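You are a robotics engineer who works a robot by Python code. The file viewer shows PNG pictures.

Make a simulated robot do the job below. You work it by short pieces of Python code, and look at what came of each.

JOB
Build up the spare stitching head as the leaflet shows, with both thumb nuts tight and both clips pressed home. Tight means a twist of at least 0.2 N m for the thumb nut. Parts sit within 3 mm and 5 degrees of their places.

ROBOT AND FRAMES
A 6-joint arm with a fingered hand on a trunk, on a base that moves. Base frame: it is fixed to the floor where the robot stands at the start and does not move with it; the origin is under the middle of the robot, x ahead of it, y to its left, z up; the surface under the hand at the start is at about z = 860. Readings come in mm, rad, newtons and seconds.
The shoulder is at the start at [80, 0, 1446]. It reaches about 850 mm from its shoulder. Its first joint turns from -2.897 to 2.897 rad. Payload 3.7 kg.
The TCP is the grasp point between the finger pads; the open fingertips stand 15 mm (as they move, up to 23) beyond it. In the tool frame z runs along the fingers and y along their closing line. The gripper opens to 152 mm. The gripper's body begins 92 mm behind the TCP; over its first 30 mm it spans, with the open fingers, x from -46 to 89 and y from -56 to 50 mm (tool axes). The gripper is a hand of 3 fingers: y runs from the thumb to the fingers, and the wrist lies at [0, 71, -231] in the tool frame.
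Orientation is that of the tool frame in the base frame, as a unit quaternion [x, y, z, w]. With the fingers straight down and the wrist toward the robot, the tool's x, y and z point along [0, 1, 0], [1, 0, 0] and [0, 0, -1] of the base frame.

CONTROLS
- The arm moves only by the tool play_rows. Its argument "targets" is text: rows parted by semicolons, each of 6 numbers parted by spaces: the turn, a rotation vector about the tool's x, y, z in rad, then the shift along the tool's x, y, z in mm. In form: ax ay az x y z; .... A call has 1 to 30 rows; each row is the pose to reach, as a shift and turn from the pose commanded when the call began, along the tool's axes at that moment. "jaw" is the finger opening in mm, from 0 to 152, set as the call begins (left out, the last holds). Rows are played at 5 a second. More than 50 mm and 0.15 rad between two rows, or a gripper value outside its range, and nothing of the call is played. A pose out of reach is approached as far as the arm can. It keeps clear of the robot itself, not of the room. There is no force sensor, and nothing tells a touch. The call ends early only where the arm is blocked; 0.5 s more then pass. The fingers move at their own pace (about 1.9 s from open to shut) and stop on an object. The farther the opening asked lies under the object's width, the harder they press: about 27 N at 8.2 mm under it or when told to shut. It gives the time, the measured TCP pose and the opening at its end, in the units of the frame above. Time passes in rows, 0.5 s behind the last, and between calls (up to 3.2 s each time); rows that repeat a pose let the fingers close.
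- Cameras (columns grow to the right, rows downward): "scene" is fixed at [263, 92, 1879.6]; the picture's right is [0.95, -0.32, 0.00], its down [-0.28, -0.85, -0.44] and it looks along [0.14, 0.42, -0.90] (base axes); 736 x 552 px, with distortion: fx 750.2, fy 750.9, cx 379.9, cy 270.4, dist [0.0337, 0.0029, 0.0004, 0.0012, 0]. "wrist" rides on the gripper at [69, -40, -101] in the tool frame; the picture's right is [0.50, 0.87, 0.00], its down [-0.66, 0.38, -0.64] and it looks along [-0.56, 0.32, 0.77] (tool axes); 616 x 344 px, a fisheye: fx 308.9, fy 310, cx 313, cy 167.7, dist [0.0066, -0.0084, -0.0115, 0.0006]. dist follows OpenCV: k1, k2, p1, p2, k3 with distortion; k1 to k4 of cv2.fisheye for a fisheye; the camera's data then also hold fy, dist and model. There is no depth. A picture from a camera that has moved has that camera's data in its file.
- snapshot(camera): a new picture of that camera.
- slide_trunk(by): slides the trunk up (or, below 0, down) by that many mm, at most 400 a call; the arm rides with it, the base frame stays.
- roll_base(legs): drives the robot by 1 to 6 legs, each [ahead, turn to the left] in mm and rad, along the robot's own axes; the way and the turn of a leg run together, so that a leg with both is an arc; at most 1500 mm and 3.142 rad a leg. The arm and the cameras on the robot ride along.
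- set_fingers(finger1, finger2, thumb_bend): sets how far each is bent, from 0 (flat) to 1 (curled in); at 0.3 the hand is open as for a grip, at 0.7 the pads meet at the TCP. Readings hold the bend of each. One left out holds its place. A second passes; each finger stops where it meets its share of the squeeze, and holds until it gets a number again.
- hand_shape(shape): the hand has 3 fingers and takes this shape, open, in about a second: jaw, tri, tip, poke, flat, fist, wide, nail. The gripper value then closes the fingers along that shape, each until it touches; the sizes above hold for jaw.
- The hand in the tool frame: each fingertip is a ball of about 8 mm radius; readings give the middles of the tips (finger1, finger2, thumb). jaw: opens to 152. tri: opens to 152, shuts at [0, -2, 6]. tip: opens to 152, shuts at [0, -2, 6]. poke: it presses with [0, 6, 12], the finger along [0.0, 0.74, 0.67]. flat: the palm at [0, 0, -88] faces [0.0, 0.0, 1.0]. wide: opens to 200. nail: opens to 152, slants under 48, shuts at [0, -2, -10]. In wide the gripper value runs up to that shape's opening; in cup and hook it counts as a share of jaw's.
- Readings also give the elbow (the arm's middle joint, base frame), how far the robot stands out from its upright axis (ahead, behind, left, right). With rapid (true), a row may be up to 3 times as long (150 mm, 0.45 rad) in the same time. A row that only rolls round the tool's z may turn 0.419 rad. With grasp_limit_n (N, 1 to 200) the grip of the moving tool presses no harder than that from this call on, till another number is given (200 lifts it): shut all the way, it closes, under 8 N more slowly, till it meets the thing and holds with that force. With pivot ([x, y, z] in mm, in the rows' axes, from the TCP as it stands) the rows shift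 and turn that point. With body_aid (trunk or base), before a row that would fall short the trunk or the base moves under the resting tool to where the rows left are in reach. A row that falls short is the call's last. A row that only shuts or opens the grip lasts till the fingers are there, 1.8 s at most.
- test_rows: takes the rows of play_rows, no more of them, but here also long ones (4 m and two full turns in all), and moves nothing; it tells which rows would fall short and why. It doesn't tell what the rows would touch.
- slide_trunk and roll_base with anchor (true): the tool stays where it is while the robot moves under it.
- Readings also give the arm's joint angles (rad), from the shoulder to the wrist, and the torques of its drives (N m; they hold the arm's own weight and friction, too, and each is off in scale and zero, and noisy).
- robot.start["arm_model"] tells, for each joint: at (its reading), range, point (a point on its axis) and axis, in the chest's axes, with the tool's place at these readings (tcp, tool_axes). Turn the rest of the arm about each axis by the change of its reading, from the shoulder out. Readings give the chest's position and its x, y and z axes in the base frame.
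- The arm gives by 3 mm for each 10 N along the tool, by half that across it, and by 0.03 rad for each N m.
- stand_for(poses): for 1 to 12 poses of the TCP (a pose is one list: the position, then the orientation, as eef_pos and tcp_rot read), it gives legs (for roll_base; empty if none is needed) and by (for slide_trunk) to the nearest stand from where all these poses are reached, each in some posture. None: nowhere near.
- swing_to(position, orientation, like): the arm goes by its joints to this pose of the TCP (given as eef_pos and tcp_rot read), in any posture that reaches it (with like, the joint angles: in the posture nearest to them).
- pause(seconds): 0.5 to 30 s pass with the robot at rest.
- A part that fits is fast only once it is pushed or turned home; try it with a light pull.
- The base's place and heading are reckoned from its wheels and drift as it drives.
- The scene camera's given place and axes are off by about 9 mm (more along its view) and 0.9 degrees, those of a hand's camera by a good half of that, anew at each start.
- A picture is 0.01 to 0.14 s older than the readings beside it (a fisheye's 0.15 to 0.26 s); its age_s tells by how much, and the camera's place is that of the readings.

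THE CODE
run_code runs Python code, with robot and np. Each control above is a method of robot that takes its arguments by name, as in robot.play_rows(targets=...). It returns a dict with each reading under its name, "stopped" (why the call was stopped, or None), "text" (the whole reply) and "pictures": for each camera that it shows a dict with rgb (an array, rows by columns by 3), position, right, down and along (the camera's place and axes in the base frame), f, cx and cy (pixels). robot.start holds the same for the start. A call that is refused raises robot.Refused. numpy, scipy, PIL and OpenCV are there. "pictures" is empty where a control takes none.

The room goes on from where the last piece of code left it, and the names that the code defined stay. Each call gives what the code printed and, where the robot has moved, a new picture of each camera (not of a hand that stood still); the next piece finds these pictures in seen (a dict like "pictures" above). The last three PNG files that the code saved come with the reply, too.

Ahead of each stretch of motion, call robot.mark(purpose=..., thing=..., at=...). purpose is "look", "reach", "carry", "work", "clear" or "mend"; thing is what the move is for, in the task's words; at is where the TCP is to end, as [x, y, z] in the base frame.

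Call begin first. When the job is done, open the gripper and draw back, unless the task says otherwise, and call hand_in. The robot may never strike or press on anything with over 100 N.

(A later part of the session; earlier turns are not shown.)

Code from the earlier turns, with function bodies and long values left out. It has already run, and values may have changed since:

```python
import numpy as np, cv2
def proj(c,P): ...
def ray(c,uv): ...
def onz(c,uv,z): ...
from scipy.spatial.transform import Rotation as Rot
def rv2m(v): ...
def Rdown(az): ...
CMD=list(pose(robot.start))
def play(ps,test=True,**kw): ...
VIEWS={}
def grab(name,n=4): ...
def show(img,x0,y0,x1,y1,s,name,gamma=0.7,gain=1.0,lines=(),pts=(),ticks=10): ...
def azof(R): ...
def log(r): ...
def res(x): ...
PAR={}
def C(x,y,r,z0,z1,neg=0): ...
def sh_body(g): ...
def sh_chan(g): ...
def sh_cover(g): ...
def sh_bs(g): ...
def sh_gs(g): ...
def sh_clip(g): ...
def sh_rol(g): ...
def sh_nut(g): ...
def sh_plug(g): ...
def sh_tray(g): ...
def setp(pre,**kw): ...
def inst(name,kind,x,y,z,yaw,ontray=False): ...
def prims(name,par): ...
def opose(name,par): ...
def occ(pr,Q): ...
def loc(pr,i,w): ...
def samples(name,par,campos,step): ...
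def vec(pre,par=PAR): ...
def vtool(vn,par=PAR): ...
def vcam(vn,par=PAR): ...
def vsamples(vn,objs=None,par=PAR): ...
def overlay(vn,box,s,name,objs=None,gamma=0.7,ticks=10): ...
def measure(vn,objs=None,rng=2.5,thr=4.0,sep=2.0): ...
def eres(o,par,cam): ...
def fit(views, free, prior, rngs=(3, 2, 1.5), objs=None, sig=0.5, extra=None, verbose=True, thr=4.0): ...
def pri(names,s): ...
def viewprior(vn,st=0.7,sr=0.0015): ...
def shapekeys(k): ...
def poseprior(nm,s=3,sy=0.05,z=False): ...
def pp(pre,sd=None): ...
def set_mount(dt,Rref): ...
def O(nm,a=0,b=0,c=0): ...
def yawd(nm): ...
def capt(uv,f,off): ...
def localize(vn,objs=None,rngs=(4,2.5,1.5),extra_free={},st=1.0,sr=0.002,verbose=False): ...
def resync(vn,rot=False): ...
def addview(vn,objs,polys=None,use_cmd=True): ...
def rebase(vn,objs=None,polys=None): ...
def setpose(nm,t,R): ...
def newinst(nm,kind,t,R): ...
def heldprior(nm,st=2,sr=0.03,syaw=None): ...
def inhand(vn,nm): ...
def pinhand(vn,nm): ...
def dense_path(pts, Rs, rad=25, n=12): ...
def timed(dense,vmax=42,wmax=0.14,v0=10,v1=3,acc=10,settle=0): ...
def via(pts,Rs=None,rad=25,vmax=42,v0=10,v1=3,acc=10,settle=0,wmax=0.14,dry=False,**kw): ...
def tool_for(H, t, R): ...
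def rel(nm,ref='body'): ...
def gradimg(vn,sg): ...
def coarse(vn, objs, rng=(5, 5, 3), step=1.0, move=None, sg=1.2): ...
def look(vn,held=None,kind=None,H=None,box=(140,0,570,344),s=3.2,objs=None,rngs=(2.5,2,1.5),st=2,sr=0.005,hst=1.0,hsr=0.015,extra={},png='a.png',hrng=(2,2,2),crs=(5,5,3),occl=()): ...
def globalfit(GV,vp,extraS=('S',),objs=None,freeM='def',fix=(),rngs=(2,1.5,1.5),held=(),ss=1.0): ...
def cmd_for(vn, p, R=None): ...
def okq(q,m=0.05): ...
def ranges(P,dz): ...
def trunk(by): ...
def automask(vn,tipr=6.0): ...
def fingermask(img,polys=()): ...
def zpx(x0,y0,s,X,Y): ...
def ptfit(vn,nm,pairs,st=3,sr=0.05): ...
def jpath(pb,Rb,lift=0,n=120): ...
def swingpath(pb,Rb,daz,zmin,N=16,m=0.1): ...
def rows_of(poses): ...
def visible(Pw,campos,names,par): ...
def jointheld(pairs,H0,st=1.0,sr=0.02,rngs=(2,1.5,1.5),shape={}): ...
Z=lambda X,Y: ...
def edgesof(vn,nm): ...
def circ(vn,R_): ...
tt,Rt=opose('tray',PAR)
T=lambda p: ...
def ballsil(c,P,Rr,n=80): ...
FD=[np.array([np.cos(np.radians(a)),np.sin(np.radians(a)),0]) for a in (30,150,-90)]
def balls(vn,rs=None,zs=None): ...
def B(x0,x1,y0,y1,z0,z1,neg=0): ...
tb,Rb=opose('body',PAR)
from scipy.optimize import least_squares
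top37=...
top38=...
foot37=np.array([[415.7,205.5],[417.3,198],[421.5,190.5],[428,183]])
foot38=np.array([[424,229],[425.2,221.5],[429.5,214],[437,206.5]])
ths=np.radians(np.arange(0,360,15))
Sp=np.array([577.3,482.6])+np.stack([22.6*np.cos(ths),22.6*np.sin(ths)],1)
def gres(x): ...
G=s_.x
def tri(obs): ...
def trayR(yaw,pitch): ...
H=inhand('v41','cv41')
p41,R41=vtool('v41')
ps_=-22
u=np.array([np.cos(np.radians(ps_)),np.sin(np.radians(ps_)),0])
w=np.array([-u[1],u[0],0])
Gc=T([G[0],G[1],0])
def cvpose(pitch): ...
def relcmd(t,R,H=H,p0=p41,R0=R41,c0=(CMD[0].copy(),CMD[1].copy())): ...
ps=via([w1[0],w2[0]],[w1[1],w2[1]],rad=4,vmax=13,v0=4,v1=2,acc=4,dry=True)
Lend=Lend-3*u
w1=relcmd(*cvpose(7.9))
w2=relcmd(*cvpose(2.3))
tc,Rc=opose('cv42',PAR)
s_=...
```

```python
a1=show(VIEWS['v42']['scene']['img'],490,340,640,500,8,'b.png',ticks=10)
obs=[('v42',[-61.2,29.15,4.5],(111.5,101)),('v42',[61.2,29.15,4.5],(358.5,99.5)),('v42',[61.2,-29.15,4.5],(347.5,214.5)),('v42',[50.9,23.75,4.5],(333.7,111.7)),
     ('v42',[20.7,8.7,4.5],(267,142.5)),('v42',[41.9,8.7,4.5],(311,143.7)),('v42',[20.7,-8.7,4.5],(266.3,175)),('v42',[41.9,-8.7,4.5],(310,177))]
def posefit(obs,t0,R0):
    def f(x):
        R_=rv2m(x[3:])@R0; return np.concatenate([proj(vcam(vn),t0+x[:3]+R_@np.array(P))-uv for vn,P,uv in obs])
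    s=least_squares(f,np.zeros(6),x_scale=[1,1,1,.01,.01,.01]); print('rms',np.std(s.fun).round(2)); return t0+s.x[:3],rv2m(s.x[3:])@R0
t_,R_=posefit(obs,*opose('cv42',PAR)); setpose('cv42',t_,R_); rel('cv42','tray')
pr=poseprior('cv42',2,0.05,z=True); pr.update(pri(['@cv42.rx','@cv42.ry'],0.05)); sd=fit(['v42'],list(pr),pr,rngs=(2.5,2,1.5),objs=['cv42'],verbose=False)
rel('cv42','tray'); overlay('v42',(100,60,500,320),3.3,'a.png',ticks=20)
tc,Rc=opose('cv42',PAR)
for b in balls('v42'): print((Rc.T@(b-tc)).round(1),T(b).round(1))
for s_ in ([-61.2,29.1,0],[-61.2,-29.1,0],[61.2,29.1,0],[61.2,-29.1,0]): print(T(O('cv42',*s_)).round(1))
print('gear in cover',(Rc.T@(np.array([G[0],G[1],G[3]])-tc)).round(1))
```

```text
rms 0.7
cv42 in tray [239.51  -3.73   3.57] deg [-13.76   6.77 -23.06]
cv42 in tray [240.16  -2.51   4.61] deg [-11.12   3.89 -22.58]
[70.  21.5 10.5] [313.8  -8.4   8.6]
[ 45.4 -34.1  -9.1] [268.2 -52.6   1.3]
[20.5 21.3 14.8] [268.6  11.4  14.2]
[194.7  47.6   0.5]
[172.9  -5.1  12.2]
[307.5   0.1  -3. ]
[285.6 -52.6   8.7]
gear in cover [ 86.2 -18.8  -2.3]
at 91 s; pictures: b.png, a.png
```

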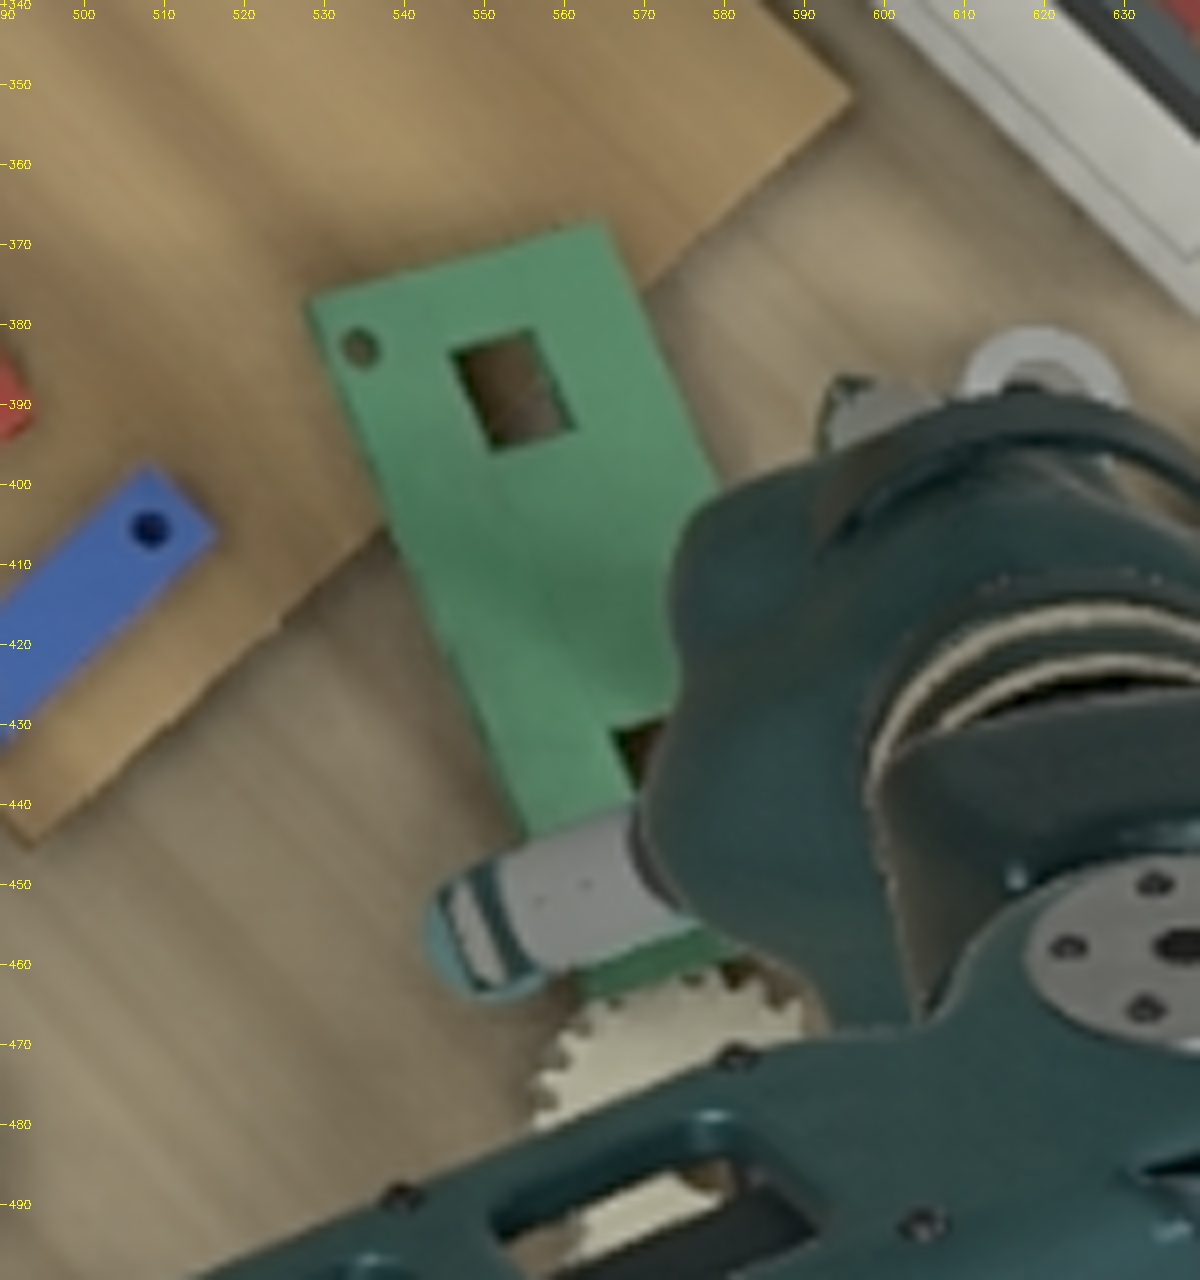

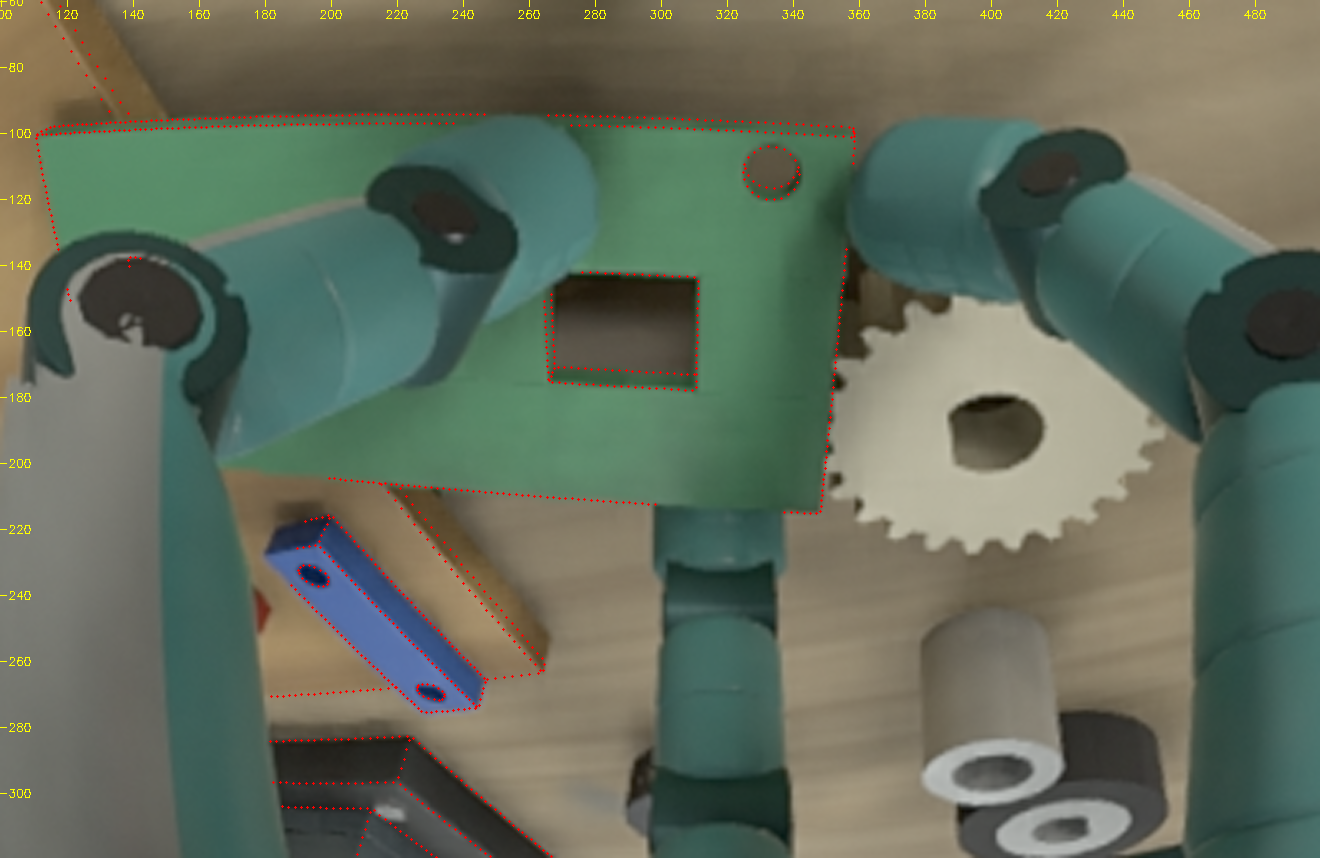

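```python
U,Wv=Rt@u,Rt@w
c0=CMD[0].copy()
r=play([(c0+[0,0,8]+1*U-3*Wv,CMD[1]),(c0+[0,0,10]+14*U-13*Wv,CMD[1])])
grab('v43')
H42=inhand('v42','cv42')
H43=look('v43',held='cv43',kind='cover',H=H42,box=(100,60,500,320),s=3.3,hst=3,hsr=0.1,hrng=(4,4,4),rngs=(4,3,2,1.5))
rel('cv43','tray')
```

```text
t 91.9 stop None cam-tcp [563.94 216.16 895.36] az -119.54 err [-0.62  0.95  0.24] rot [-0.0009 -0.005  -0.0016] read [564.5, 214.9, 895.5] 
 gap 31.6 bend [0.6, 0.54, 0.61] tips [[22.1, 12.9, 6.5], [-30.2, 17.0, 15.2], [-0.4, -27.2, 5.7]] 
 q [0.815, 0.412, 0.0, 1.182, 0.71, -1.234, 2.028] tq [-0.7, 14.61, -0.39, 3.31, 0.41, 0.36, -0.09] chest z 1447.6
v43 tcp [566.08 213.74 894.67] az -119.55 seen-cmd [ 1.5184 -1.4701 -0.4493 -0.0024 -0.0023 -0.0016] coarse [ 1. -1. -1.]
cv43 in hand [-28.91 -31.99  11.04] rot deg [-14.34  -2.7   60.25]
cv43 in tray [250.92 -21.66  19.13] deg [-12.69   3.33 -22.45]
at 92 s; pictures: scene, wrist, a.png
```

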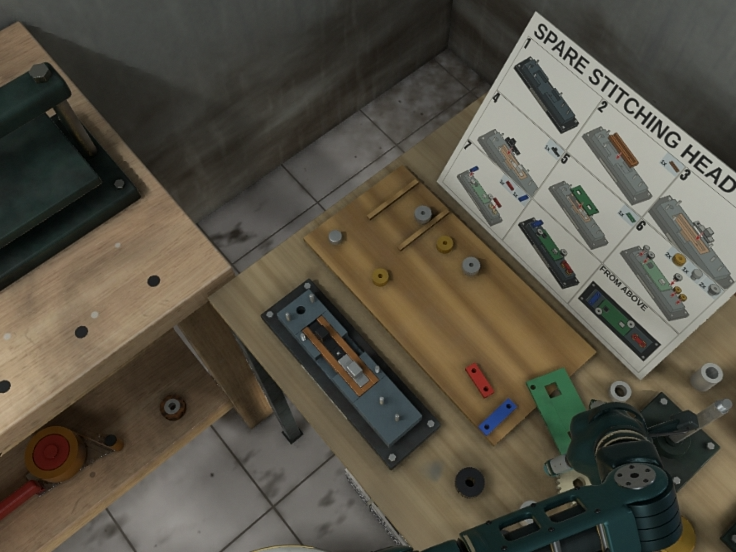

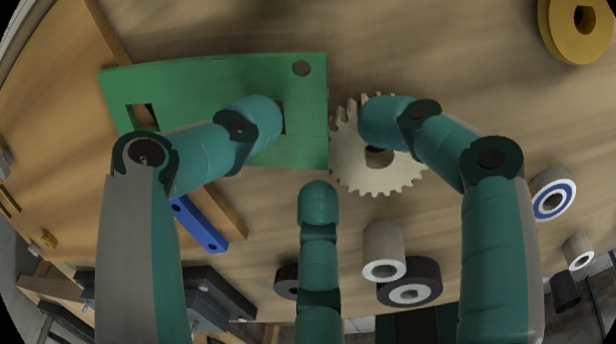

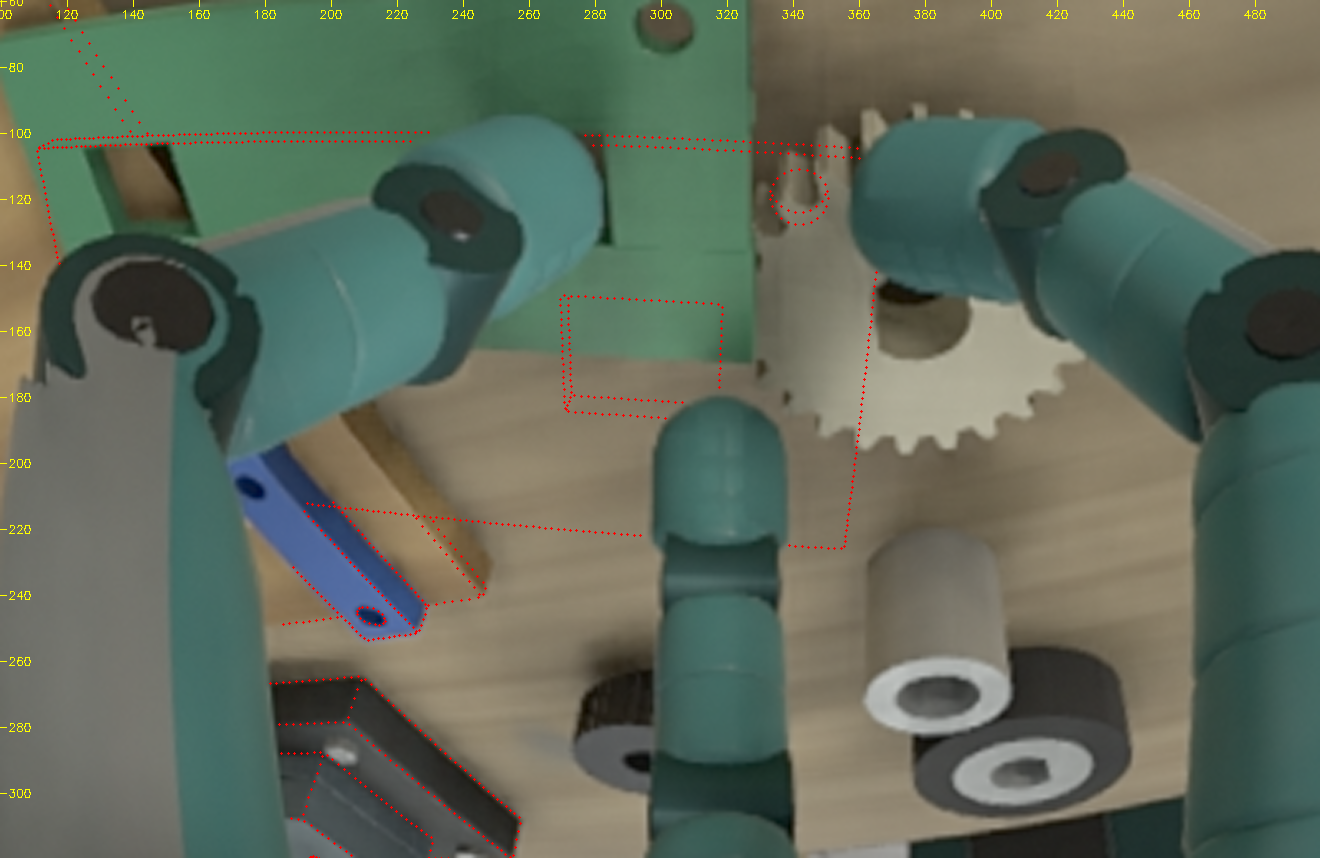

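```python
show(VIEWS['v43']['wrist']['img'],240,40,400,210,7,'b.png',ticks=10,gamma=0.6)
show(VIEWS['v43']['scene']['img'],490,340,640,520,6,'c.png',ticks=10)
obs=[('v43',[-61.2,29.15,4.5],(99,71)),('v43',[61.2,29.15,4.5],(327,53)),('v43',[61.2,-29.15,4.5],(328,169.5)),('v43',[50.9,23.75,4.5],(301.3,67.3)),
     ('v43',[41.9,-8.7,4.5],(285,134)),('v43',[-46.8,8.7,4.5],(125.5,104.5)),('v43',[-27.8,8.7,4.5],(152,103))]
t_,R_=posefit(obs,*opose('cv42',PAR)); setpose('cv43',t_,R_); rel('cv43','tray')
pr=poseprior('cv43',2,0.05,z=True); pr.update(pri(['@cv43.rx','@cv43.ry'],0.05)); sd=fit(['v43'],list(pr),pr,rngs=(2.5,2,1.5),objs=['cv43'],verbose=False)
rel('cv43','tray'); overlay('v43',(80,30,460,260),3.4,'a.png',ticks=20)
tc,Rc=opose('cv43',PAR)
for b in balls('v43'): print((Rc.T@(b-tc)).round(1),T(b).round(1))
for s_ in ([-61.2,29.1,0],[-61.2,-29.1,0],[61.2,29.1,0],[61.2,-29.1,0]): print(T(O('cv43',*s_)).round(1))
print('gear in cover',(Rc.T@(np.array([G[0],G[1],G[3]])-tc)).round(1))
```

```text
rms 0.76
cv43 in tray [241.5   -1.37   1.23] deg [ -3.92  -0.72 -19.97]
cv43 in tray [241.83  -0.69   2.2 ] deg [ -0.48  -2.04 -19.95]
[83.7  3.2 12.5] [321.1 -26.   17.8]
[ 56.3 -46.4   6.9] [278.6 -63.4  11.3]
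[34.6  6.3 19.8] [275.8  -6.3  23.2]
[194.3  47.5  -0.1]
[174.4  -7.2   0. ]
[309.2   5.8   4.4]
[289.4 -48.9   4.5]
gear in cover [ 84.2 -25.5  -1.6]
at 92 s; pictures: b.png, c.png, a.png
```

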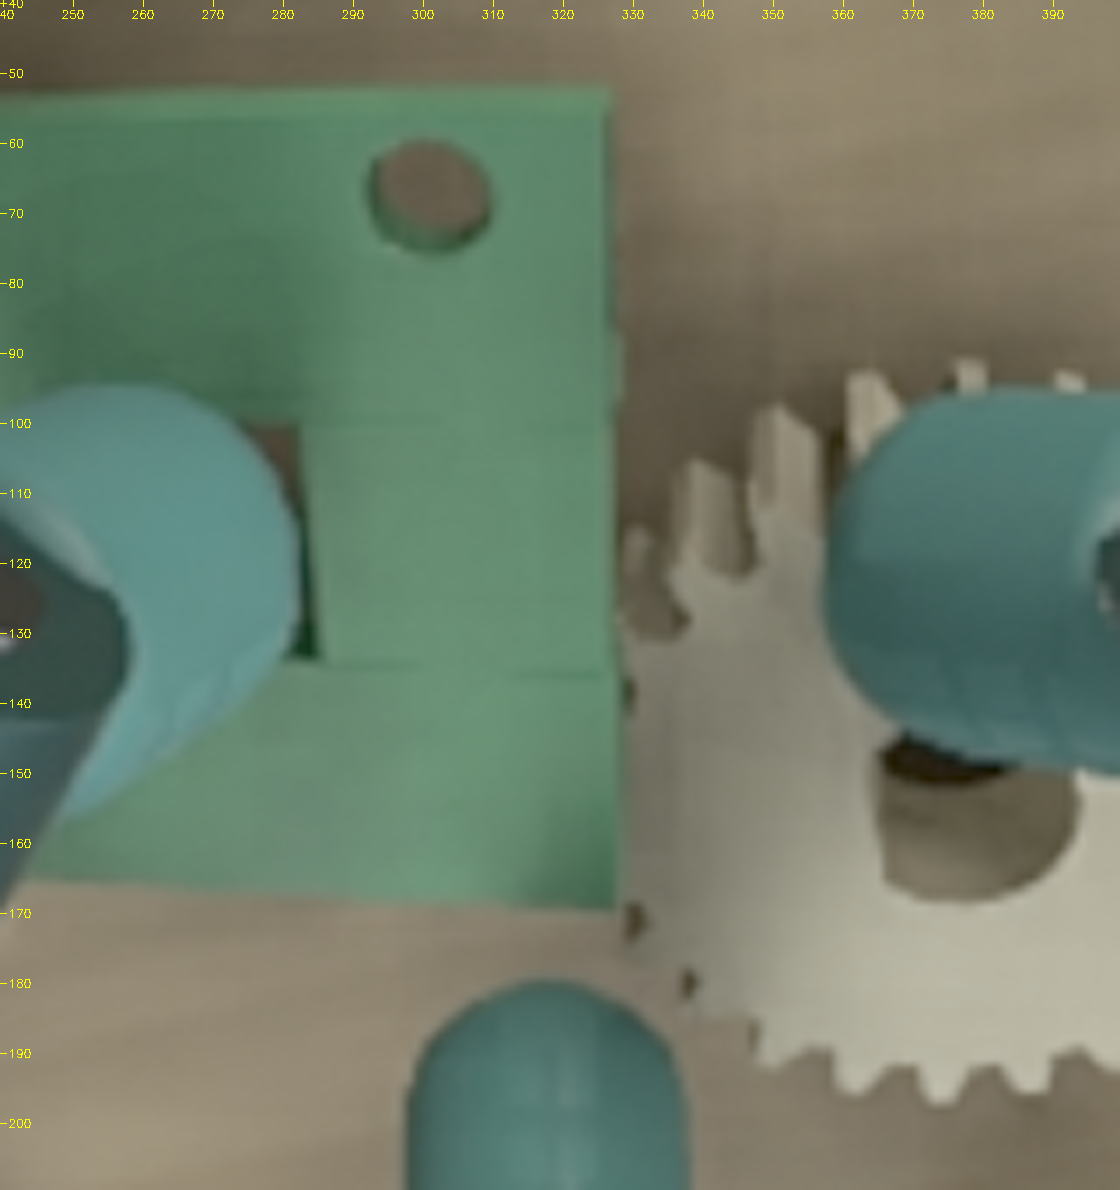

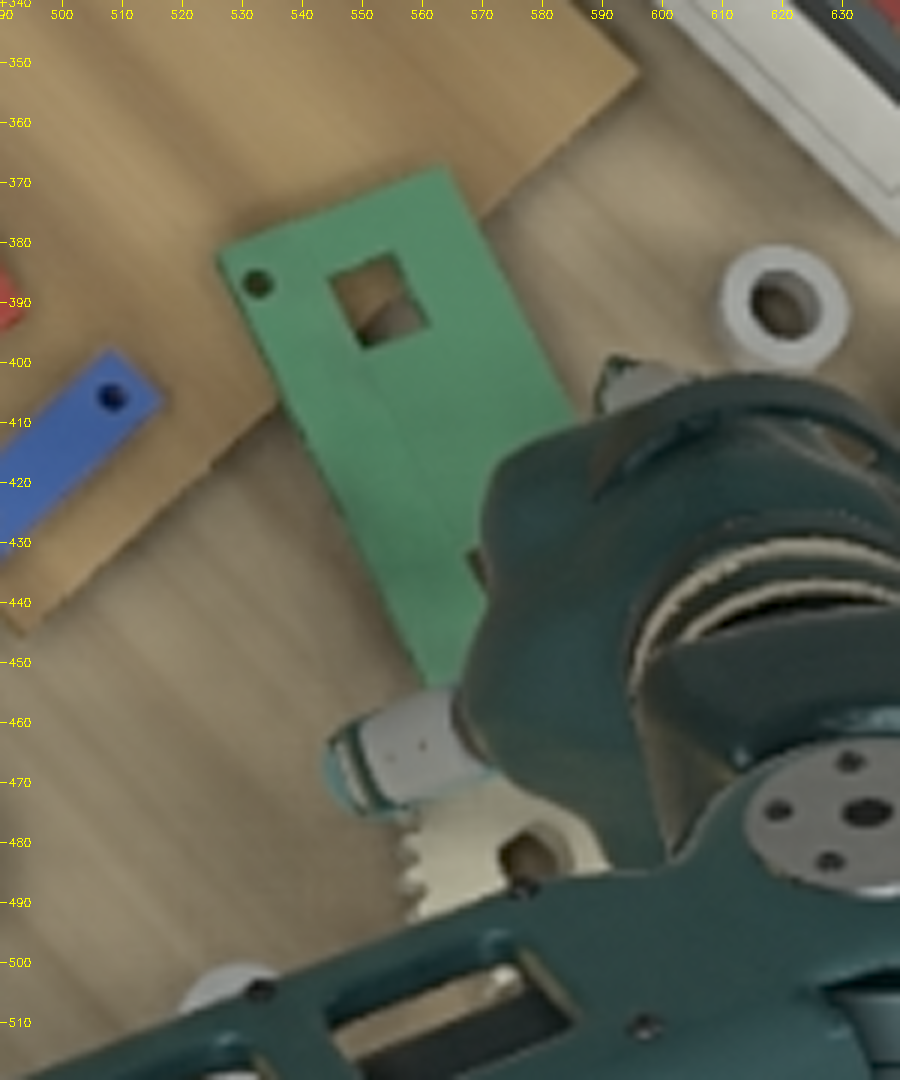

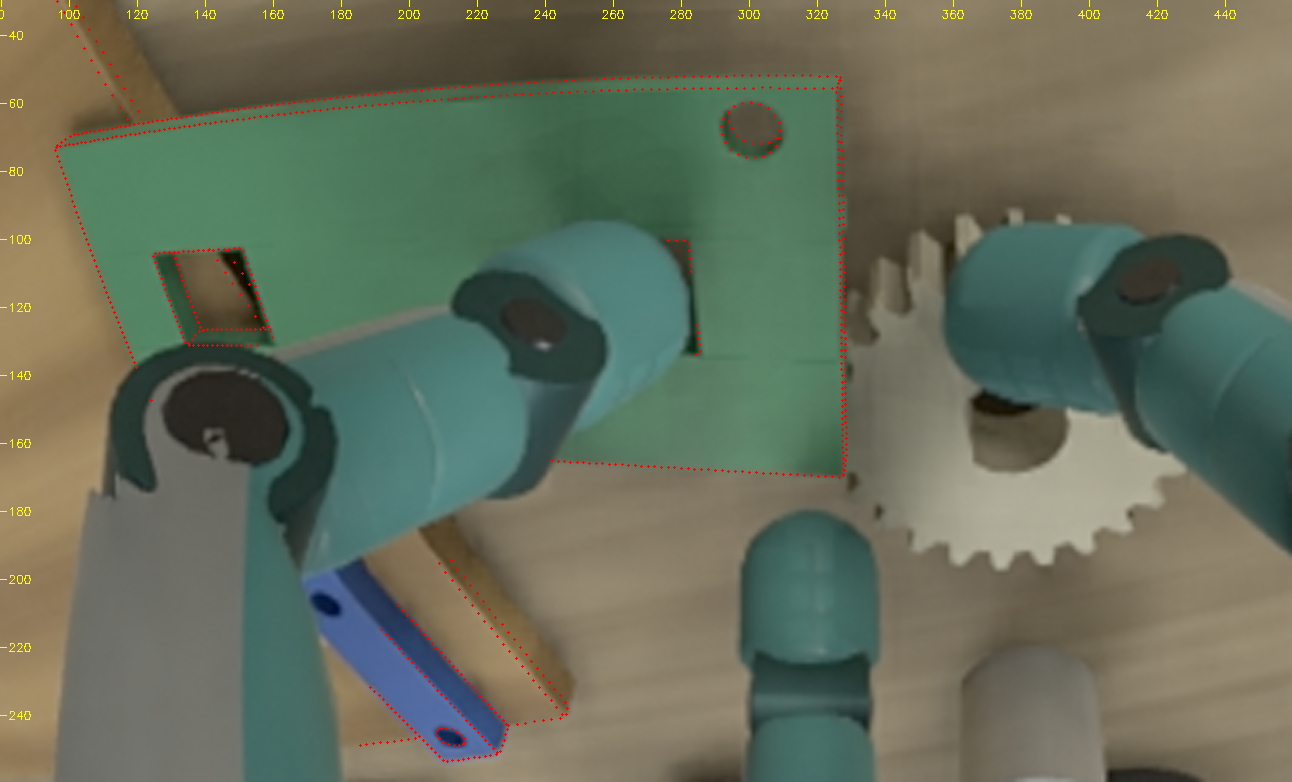

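```python
tc,Rc=opose('cv43',PAR); yw=yawd('cv43')
Rz_=rv2m([0,0,np.radians(yw)]); ea,eb=Rz_[:,0],Rz_[:,1]
Rg=rv2m(ea*np.radians(-2.5))@rv2m(eb*np.radians(-1.0))@Rdown(yw-30)
# place the hand so that the pair's balls stand 2.5 mm off the far face
pb=[Rg@(FD[i]*30+[0,0,5.9]) for i in (0,2)]; mid=(pb[0]+pb[1])/2
Pg=tc+eb*(39.45+2.5)-mid; Pg[2]=868.5-0.2-min(pb[0][2],pb[1][2])
print(Pg.round(1),[(Rc.T@(Pg+Rg@(FD[i]*r_+[0,0,5.9])-tc)).round(1) for i,r_ in enumerate((30,72,30))])
robot.mark(purpose='mend',thing='cover',at=list(Pg.round(0)))
r=log(robot.set_fingers(finger1=0.6,finger2=0.375,thumb_bend=0.6))
Pc,Rcm=cmd_for('v43',Pg,Rg)
Rm=CMD[1]@rv2m(Rot.from_matrix(CMD[1].T@Rcm).as_rotvec()*0.4)
r=via([CMD[0]+[0,0,7],Pc+[0,0,26],Pc+[0,0,21]],[Rm,Rcm,Rcm],rad=6,vmax=20,v0=6,v1=4,acc=7,settle=1)
grab('v44')
newinst('cv44','cover',tc,Rc)
look('v44',png=None,occl=['cv44'])
pr=poseprior('cv44',2,0.05,z=True); pr.update(pri(['@cv44.rx','@cv44.ry'],0.03)); sd=fit(['v44'],list(pr),pr,rngs=(3,2.5,2,1.5),objs=['cv44'],verbose=False)
rel('cv44','tray'); overlay('v44',(100,40,520,300),3.2,'a.png',ticks=20)
tc,Rc=opose('cv44',PAR)
for b in balls('v44'): print((Rc.T@(b-tc)).round(1),T(b).round(1))
```

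```text
[599.6 274.8 875.3] [array([25.9, 42. , -2.3]), array([  0.1, -45. ,   1.8]), array([-26. ,  41.9,  -1.4])]
t 93.2 stop None cam-tcp [564.86 216.66 894.97] az -119.54 err [ 0.29  1.45 -0.15] rot [-0.0028 -0.0022 -0.0015] read [565.2, 215.5, 896.2] 
 gap 31.5 bend [0.6, 0.42, 0.61] tips [[22.1, 12.9, 6.5], [-52.1, 29.5, 9.5], [0.7, -27.7, 7.1]] 
 q [0.815, 0.412, 0.0, 1.183, 0.709, -1.236, 2.03] tq [-0.21, 14.62, -0.45, 3.09, 0.49, 0.47, -0.17] chest z 1447.6
t 95.1 stop None cam-tcp [598.13 277.78 896.51] az -117.02 err [ 0.01  1.46 -0.24] rot [-0.0016  0.0003 -0.0044] read [598.6, 276.6, 897.2] 
 gap 31.5 bend [0.6, 0.37, 0.61] tips [[22.1, 12.9, 6.5], [-60.8, 33.9, 6.3], [0.7, -27.7, 7.1]] 
 q [0.642, 0.648, 0.0, 0.803, 0.586, -1.089, 2.087] tq [-0.25, 17.2, -0.48, 3.19, 0.41, 0.44, -0.2] chest z 1447.6
v44 tcp [599.91 274.76 895.79] az -117.01 seen-cmd [ 1.7923 -1.5545 -0.9607 -0.0007  0.0014 -0.0042] coarse [ 3. -2.  0.]
cv44 in tray [241.51  -1.15   1.96] deg [ -0.22  -1.67 -20.09]
[24.8 41.7 18.1] [278.7  29.7  20.8]
[  0.8 -44.   22.8] [226.5 -42.6  24.7]
[-25.3  42.7  18.1] [231.9  47.8  19.4]
at 95 s; pictures: scene, wrist, a.png
```

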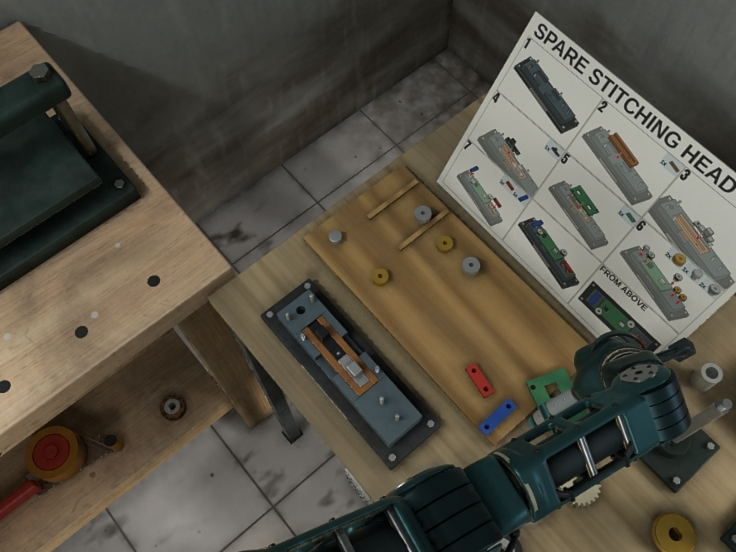

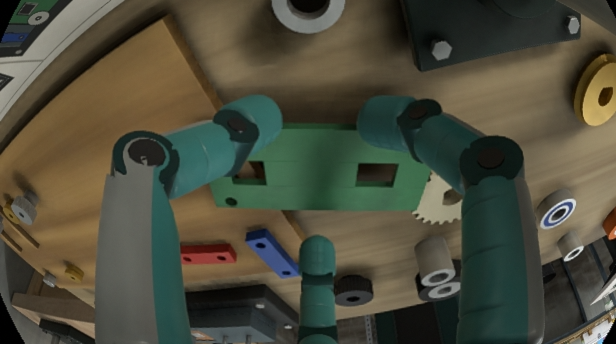

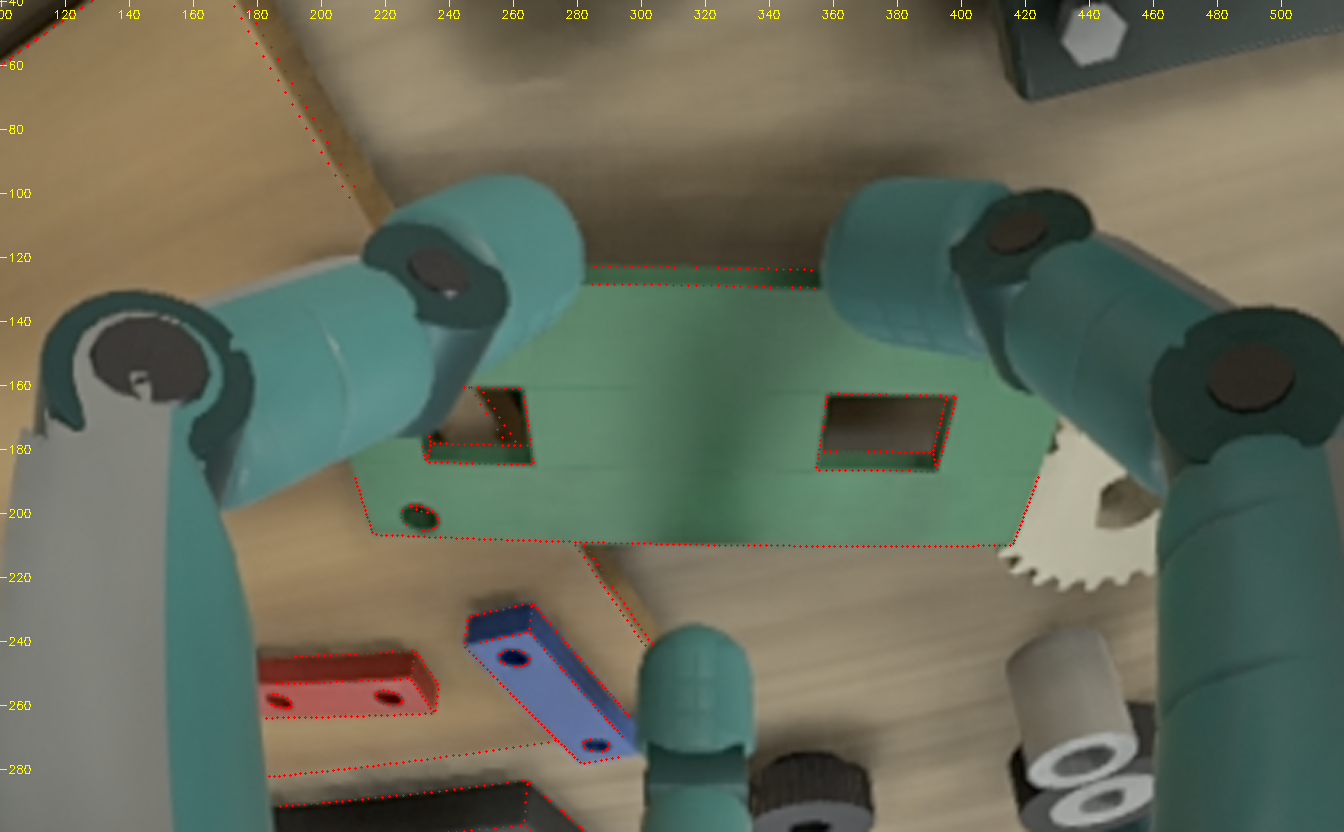

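```python
c0=CMD[0].copy()
r=via([c0+[0,0,-17]+0.3*eb,c0+[0,0,-20.3]-1.0*eb],rad=2,vmax=7,v0=4,v1=1.5,acc=3,grasp_limit_n=16)
grab('v45')
newinst('cv45','cover',tc,Rc)
look('v45',png=None,occl=['cv45'])
pr=poseprior('cv45',2,0.05,z=True); pr.update(pri(['@cv45.rx','@cv45.ry'],0.03)); sd=fit(['v45'],list(pr),pr,rngs=(3,2.5,2,1.5),objs=['cv45'],verbose=False)
d,e=rel('cv45','cv44'); overlay('v45',(100,40,520,300),3.2,'a.png',ticks=20)
tc,Rc=opose('cv45',PAR)
for b in balls('v45'): print((Rc.T@(b-tc)).round(1),T(b).round(1))
if np.abs(d).max()<1.5 and np.abs(e).max()<1.5:
    r=log(robot.set_fingers(finger2=0.52))
    grab('v46')
    newinst('cv46','cover',tc+Rc@[0,1.5,0],Rc)
    look('v46',png=None,occl=['cv46'])
    coarse('v46',['cv46'],(3,3,1),0.5,'cv46')
    pr=poseprior('cv46',2,0.05,z=True); pr.update(pri(['@cv46.rx','@cv46.ry'],0.04)); sd=fit(['v46'],list(pr),pr,rngs=(2.5,2,1.5),objs=['cv46'],verbose=False)
    rel('cv46','cv45'); rel('cv46','tray'); overlay('v46',(100,40,520,300),3.2,'b.png',ticks=20)
    tc,Rc=opose('cv46',PAR)
    for b in balls('v46'): print((Rc.T@(b-tc)).round(1),T(b).round(1))
    H=pinhand('v46','cv46')
```

```text
t 96.3 stop None cam-tcp [597.08 278.19 875.95] az -117.02 err [-0.03  1.92 -0.5 ] rot [-0.0005 -0.0003 -0.0044] read [597.3, 277.3, 876.0] 
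 gap 31.6 bend [0.6, 0.37, 0.61] tips [[22.1, 12.9, 6.5], [-60.8, 33.9, 6.3], [0.7, -27.7, 7.1]] 
 q [0.642, 0.675, 0.0, 0.668, 0.621, -1.002, 2.018] tq [-0.65, 17.8, -0.41, 2.48, 0.38, 0.47, -0.22] chest z 1447.6
v45 tcp [598.41 275.5  876.56] az -116.86 seen-cmd [ 1.294  -0.7654  0.1092 -0.0004  0.0018 -0.0016] coarse [ 2. -1.  1.]
cv45 in cv44 [-0.27  0.06 -0.16] deg [-0.2  -0.13  0.14]
[23.8 40.2 -0.9] [277.4  28.6   1.6]
[ -0.2 -45.6   3.6] [225.4 -43.8   5.5]
[-26.3  41.2  -0.7] [230.6  46.7   0.2]
t 97.5 stop None cam-tcp [597.11 278.64 876.03] az -116.97 err [-0.01  2.38 -0.42] rot [ 0.0008 -0.0005 -0.0036] read [597.3, 277.7, 876.0] 
 gap 33.6 bend [0.6, 0.45, 0.61] tips [[25.2, 14.4, 4.7], [-48.3, 28.4, 8.2], [0.4, -28.8, 7.5]] 
 q [0.642, 0.675, 0.0, 0.668, 0.623, -1.002, 2.018] tq [0.59, 17.9, -0.45, 3.04, 0.25, 0.47, -0.3] chest z 1447.6
v46 tcp [597.47 275.56 874.78] az -116.94 seen-cmd [ 0.3496 -0.7025 -1.6693 -0.0003  0.002  -0.003 ] coarse [ 1. -1. -1.]
cv46 in cv45 [-0.03  3.91  0.1 ] deg [0.09 0.   0.38]
cv46 in tray [242.59   2.68   1.89] deg [ -0.36  -1.78 -19.58]
[26.9 36.9 -1.2] [280.3  28.4   1.6]
[ -0.7 -37.   -0.7] [229.6 -31.9   1.2]
[-27.2  37.1  -3.1] [229.5  46.7  -2.1]
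cv46 in hand [-18.34  11.1    5.43] rot deg [ 1.95  2.27 59.61]
at 97 s; pictures: scene, wrist, a.png, b.png
```

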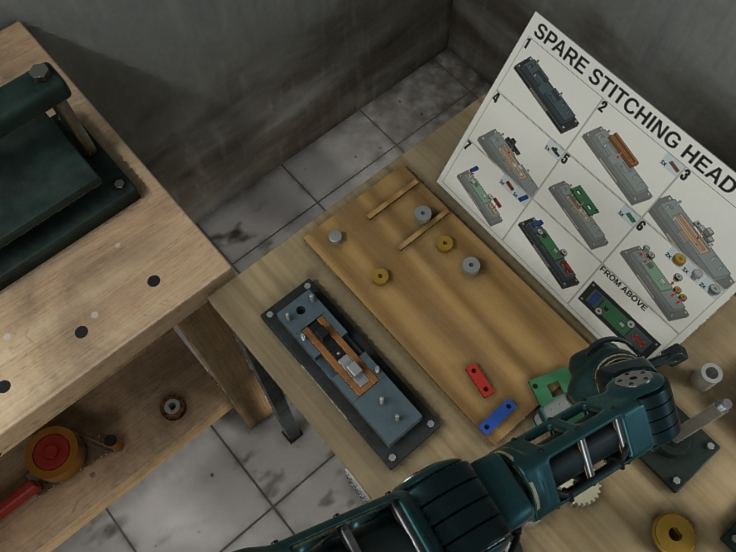

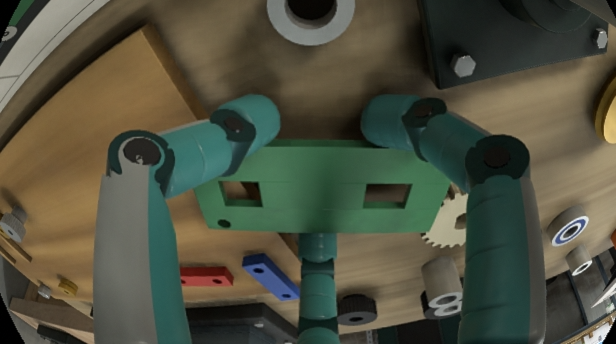

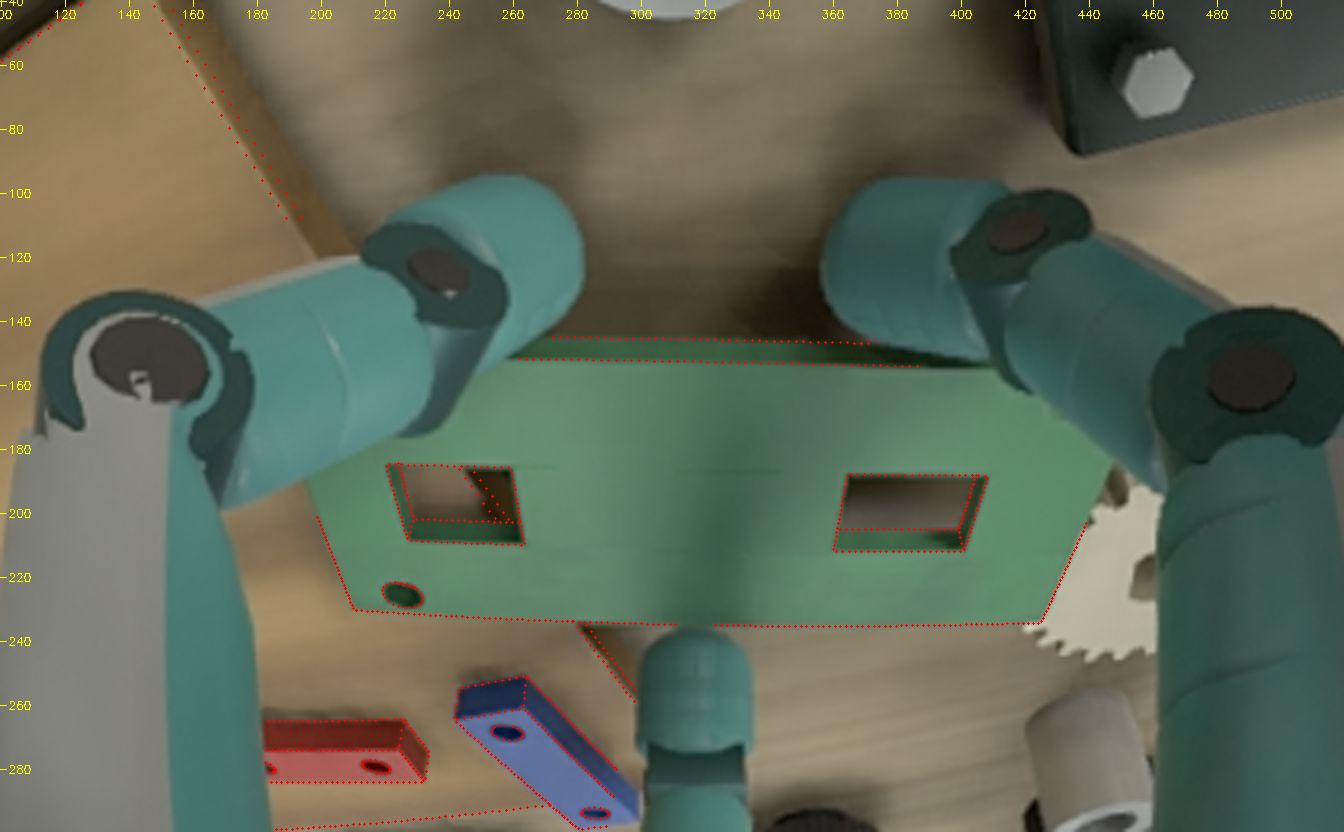

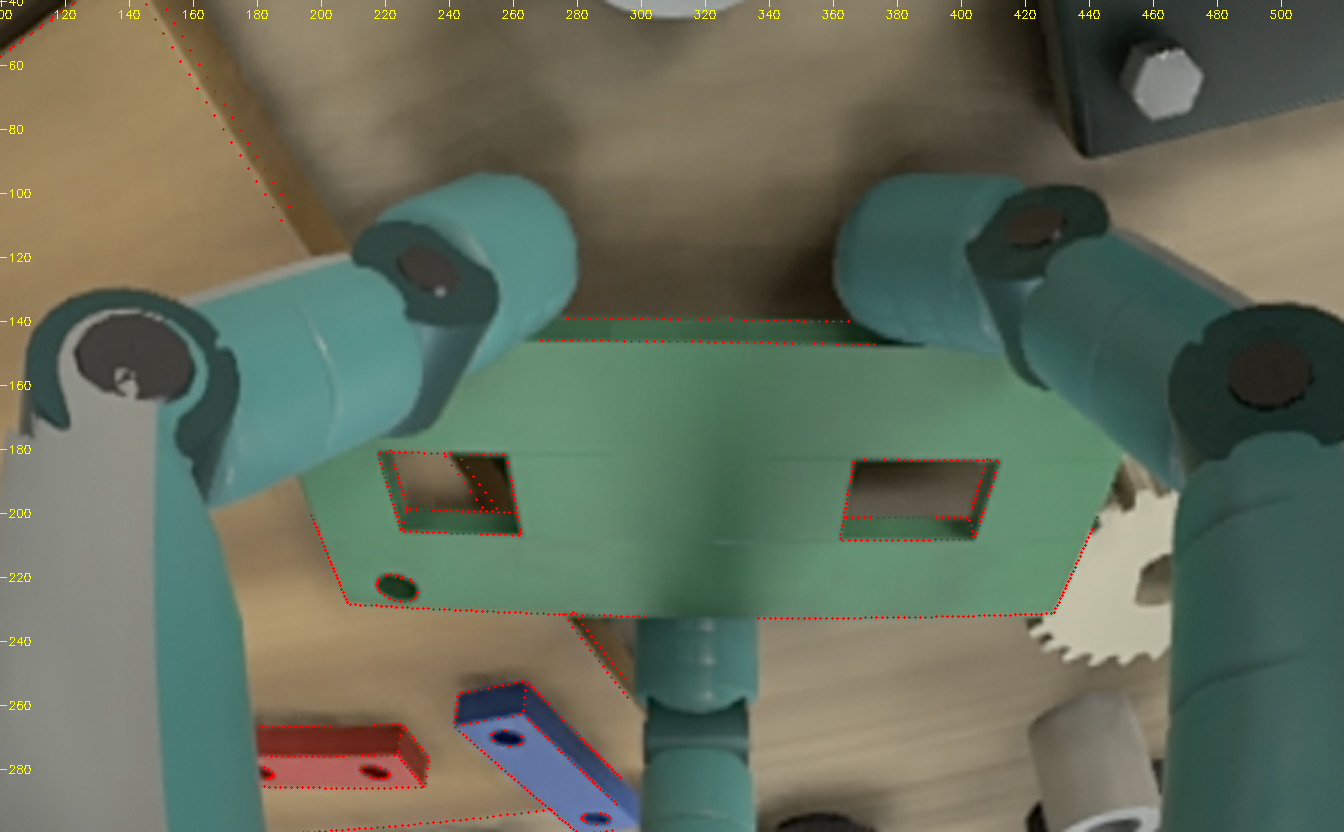

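```python
H46=H
Pp,Rp=tool_for(H,tb,Rb)
robot.mark(purpose='carry',thing='cover',at=list(Pp.round(0)))
c0=CMD[0].copy()
r=play([(c0+[0,0,6],CMD[1]),(c0+[-2,2,20],CMD[1])])
grab('v47')
H=look('v47',held='cv47',kind='cover',H=H46,box=(100,40,520,300),s=3.2,hst=2,hsr=0.06,hrng=(3,3,3),rngs=(3,2,1.5))
rel('cv47','tray')
tc,Rc=opose('cv47',PAR)
for b in balls('v47'): print((Rc.T@(b-tc)).round(1))
```

```text
t 98.4 stop None cam-tcp [594.   279.07 896.05] az -117.09 err [-1.12  0.81 -0.4 ] rot [-0.0016 -0.0005 -0.0055] read [594.2, 277.6, 897.2] 
 gap 32.6 bend [0.6, 0.44, 0.61] tips [[24.3, 14.3, 6.9], [-48.3, 28.4, 8.2], [0.1, -27.1, 7.0]] 
 q [0.639, 0.625, 0.0, 0.845, 0.579, -1.103, 2.101] tq [-0.22, 19.9, -0.3, 3.64, 0.5, 0.63, -0.21] chest z 1447.6
v47 tcp [596.18 276.5  895.04] az -116.94 seen-cmd [ 1.0656 -1.761  -1.4108  0.001  -0.0034 -0.003 ] coarse [ 2. -2. -1.]
cv47 in hand [-18.55  11.28   6.43] rot deg [ 1.83  3.23 59.71]
cv47 in tray [241.18   1.58  21.04] deg [  0.18  -2.68 -19.66]
[26.  36.7 -3. ]
[ -0.7 -36.7   0.5]
[-25.8  36.5  -1.4]
at 98 s; pictures: scene, wrist, a.png
```

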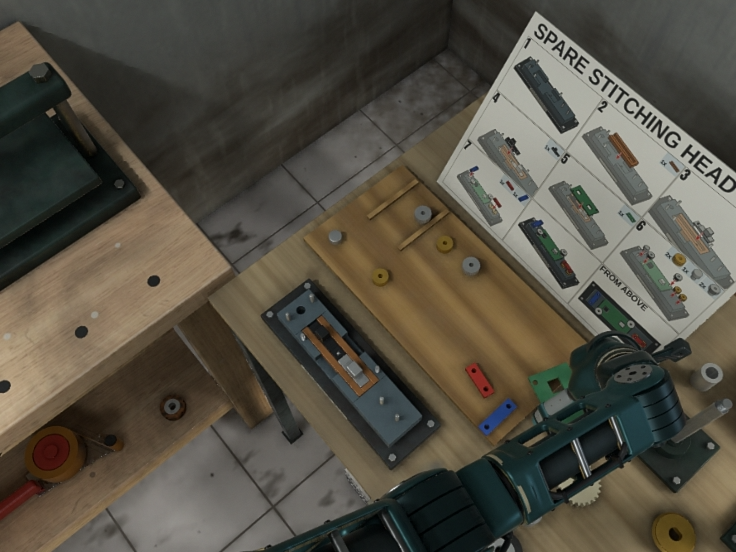

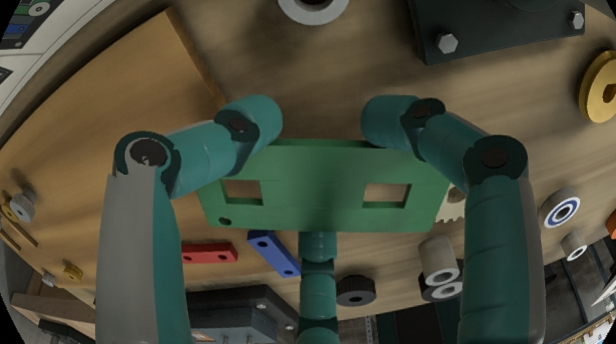

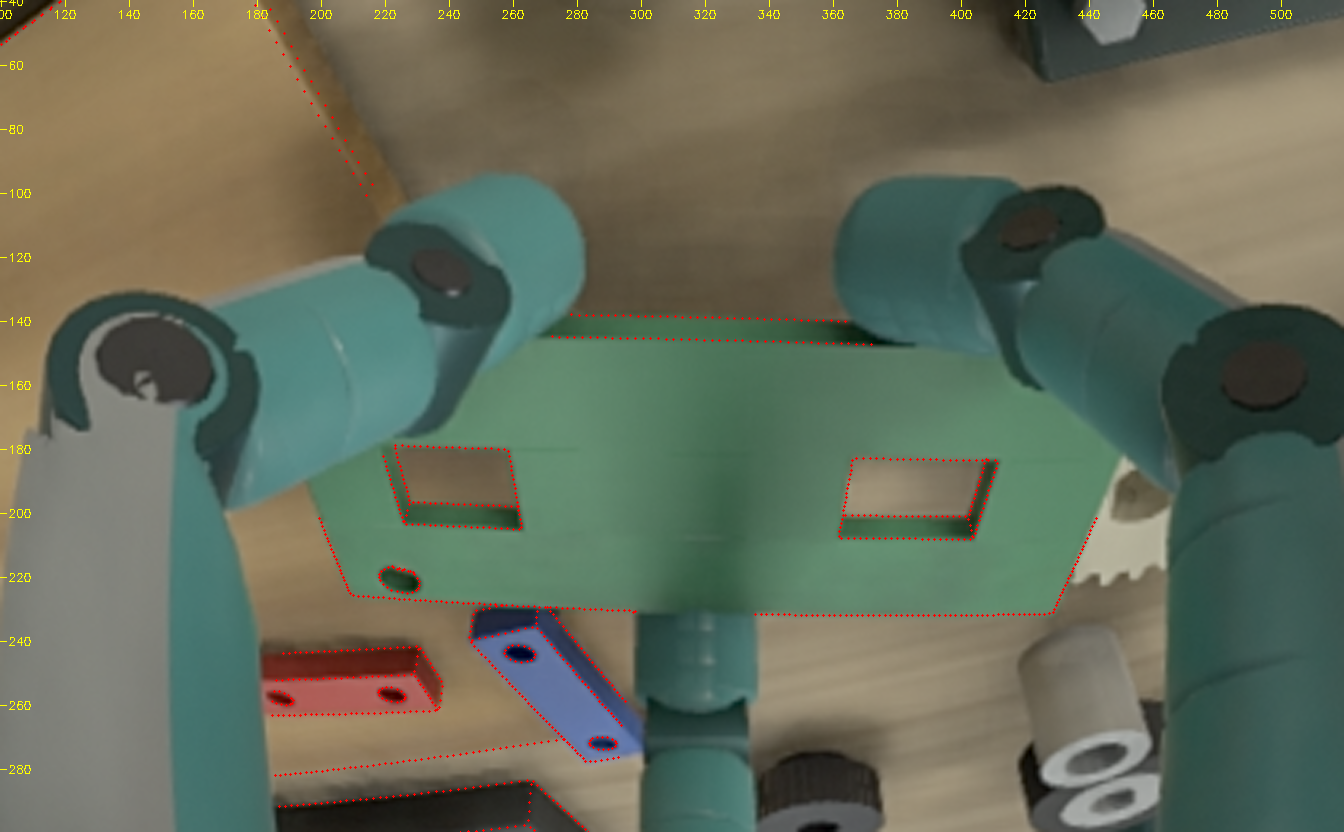

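```python
H47=H
def cvcmd(a,b,c,Rcov=None,H=H,bias=np.array([-1,-0.3,-1])):
    p_,R_=tool_for(H,tb+Rb@[a,b,c],Rb if Rcov is None else Rcov); return p_-bias,R_
print('start in body',rel('cv47')[0])
Rh=rv2m([0,0,np.radians(-8)])@Rb
wp=[cvcmd(150,125,26,Rh),cvcmd(18,22,36),cvcmd(0,0,24)]
ps=via([w_[0] for w_ in wp],[w_[1] for w_ in wp],rad=18,vmax=48,v0=22,v1=7,acc=22,dry=True)
for p_,R_ in ps: print((Rb.T@(p_+R_@H[0]-tb)).round(0),round(azof(R_),1))
print(robot.test_rows(targets=rows_of(ps))['text'])
```

```text
cv47 in body [257.72 182.78  -7.13] deg [  0.18  -2.68 -19.62]
start in body [257.72394416 182.7758968   -7.12714877]
[240. 174.  -1.] -115.0
[208. 157.   9.] -111.5
[173. 138.  20.] -107.7
[138. 117.  28.] -104.6
[106.  91.  30.] -102.6
[73. 66. 33.] -100.6
[40. 40. 35.] -98.6
[16. 19. 34.] -97.6
[ 4.  5. 27.] -97.3
[ 0.  1. 25.] -97.3
every row is in reach
fingertips at the last pose, as now bent (base frame): [[348.0, 433.0, 919.0], [274.0, 428.0, 922.0], [330.0, 477.0, 920.0]]
at 98 s; pictures: scene, wrist
```

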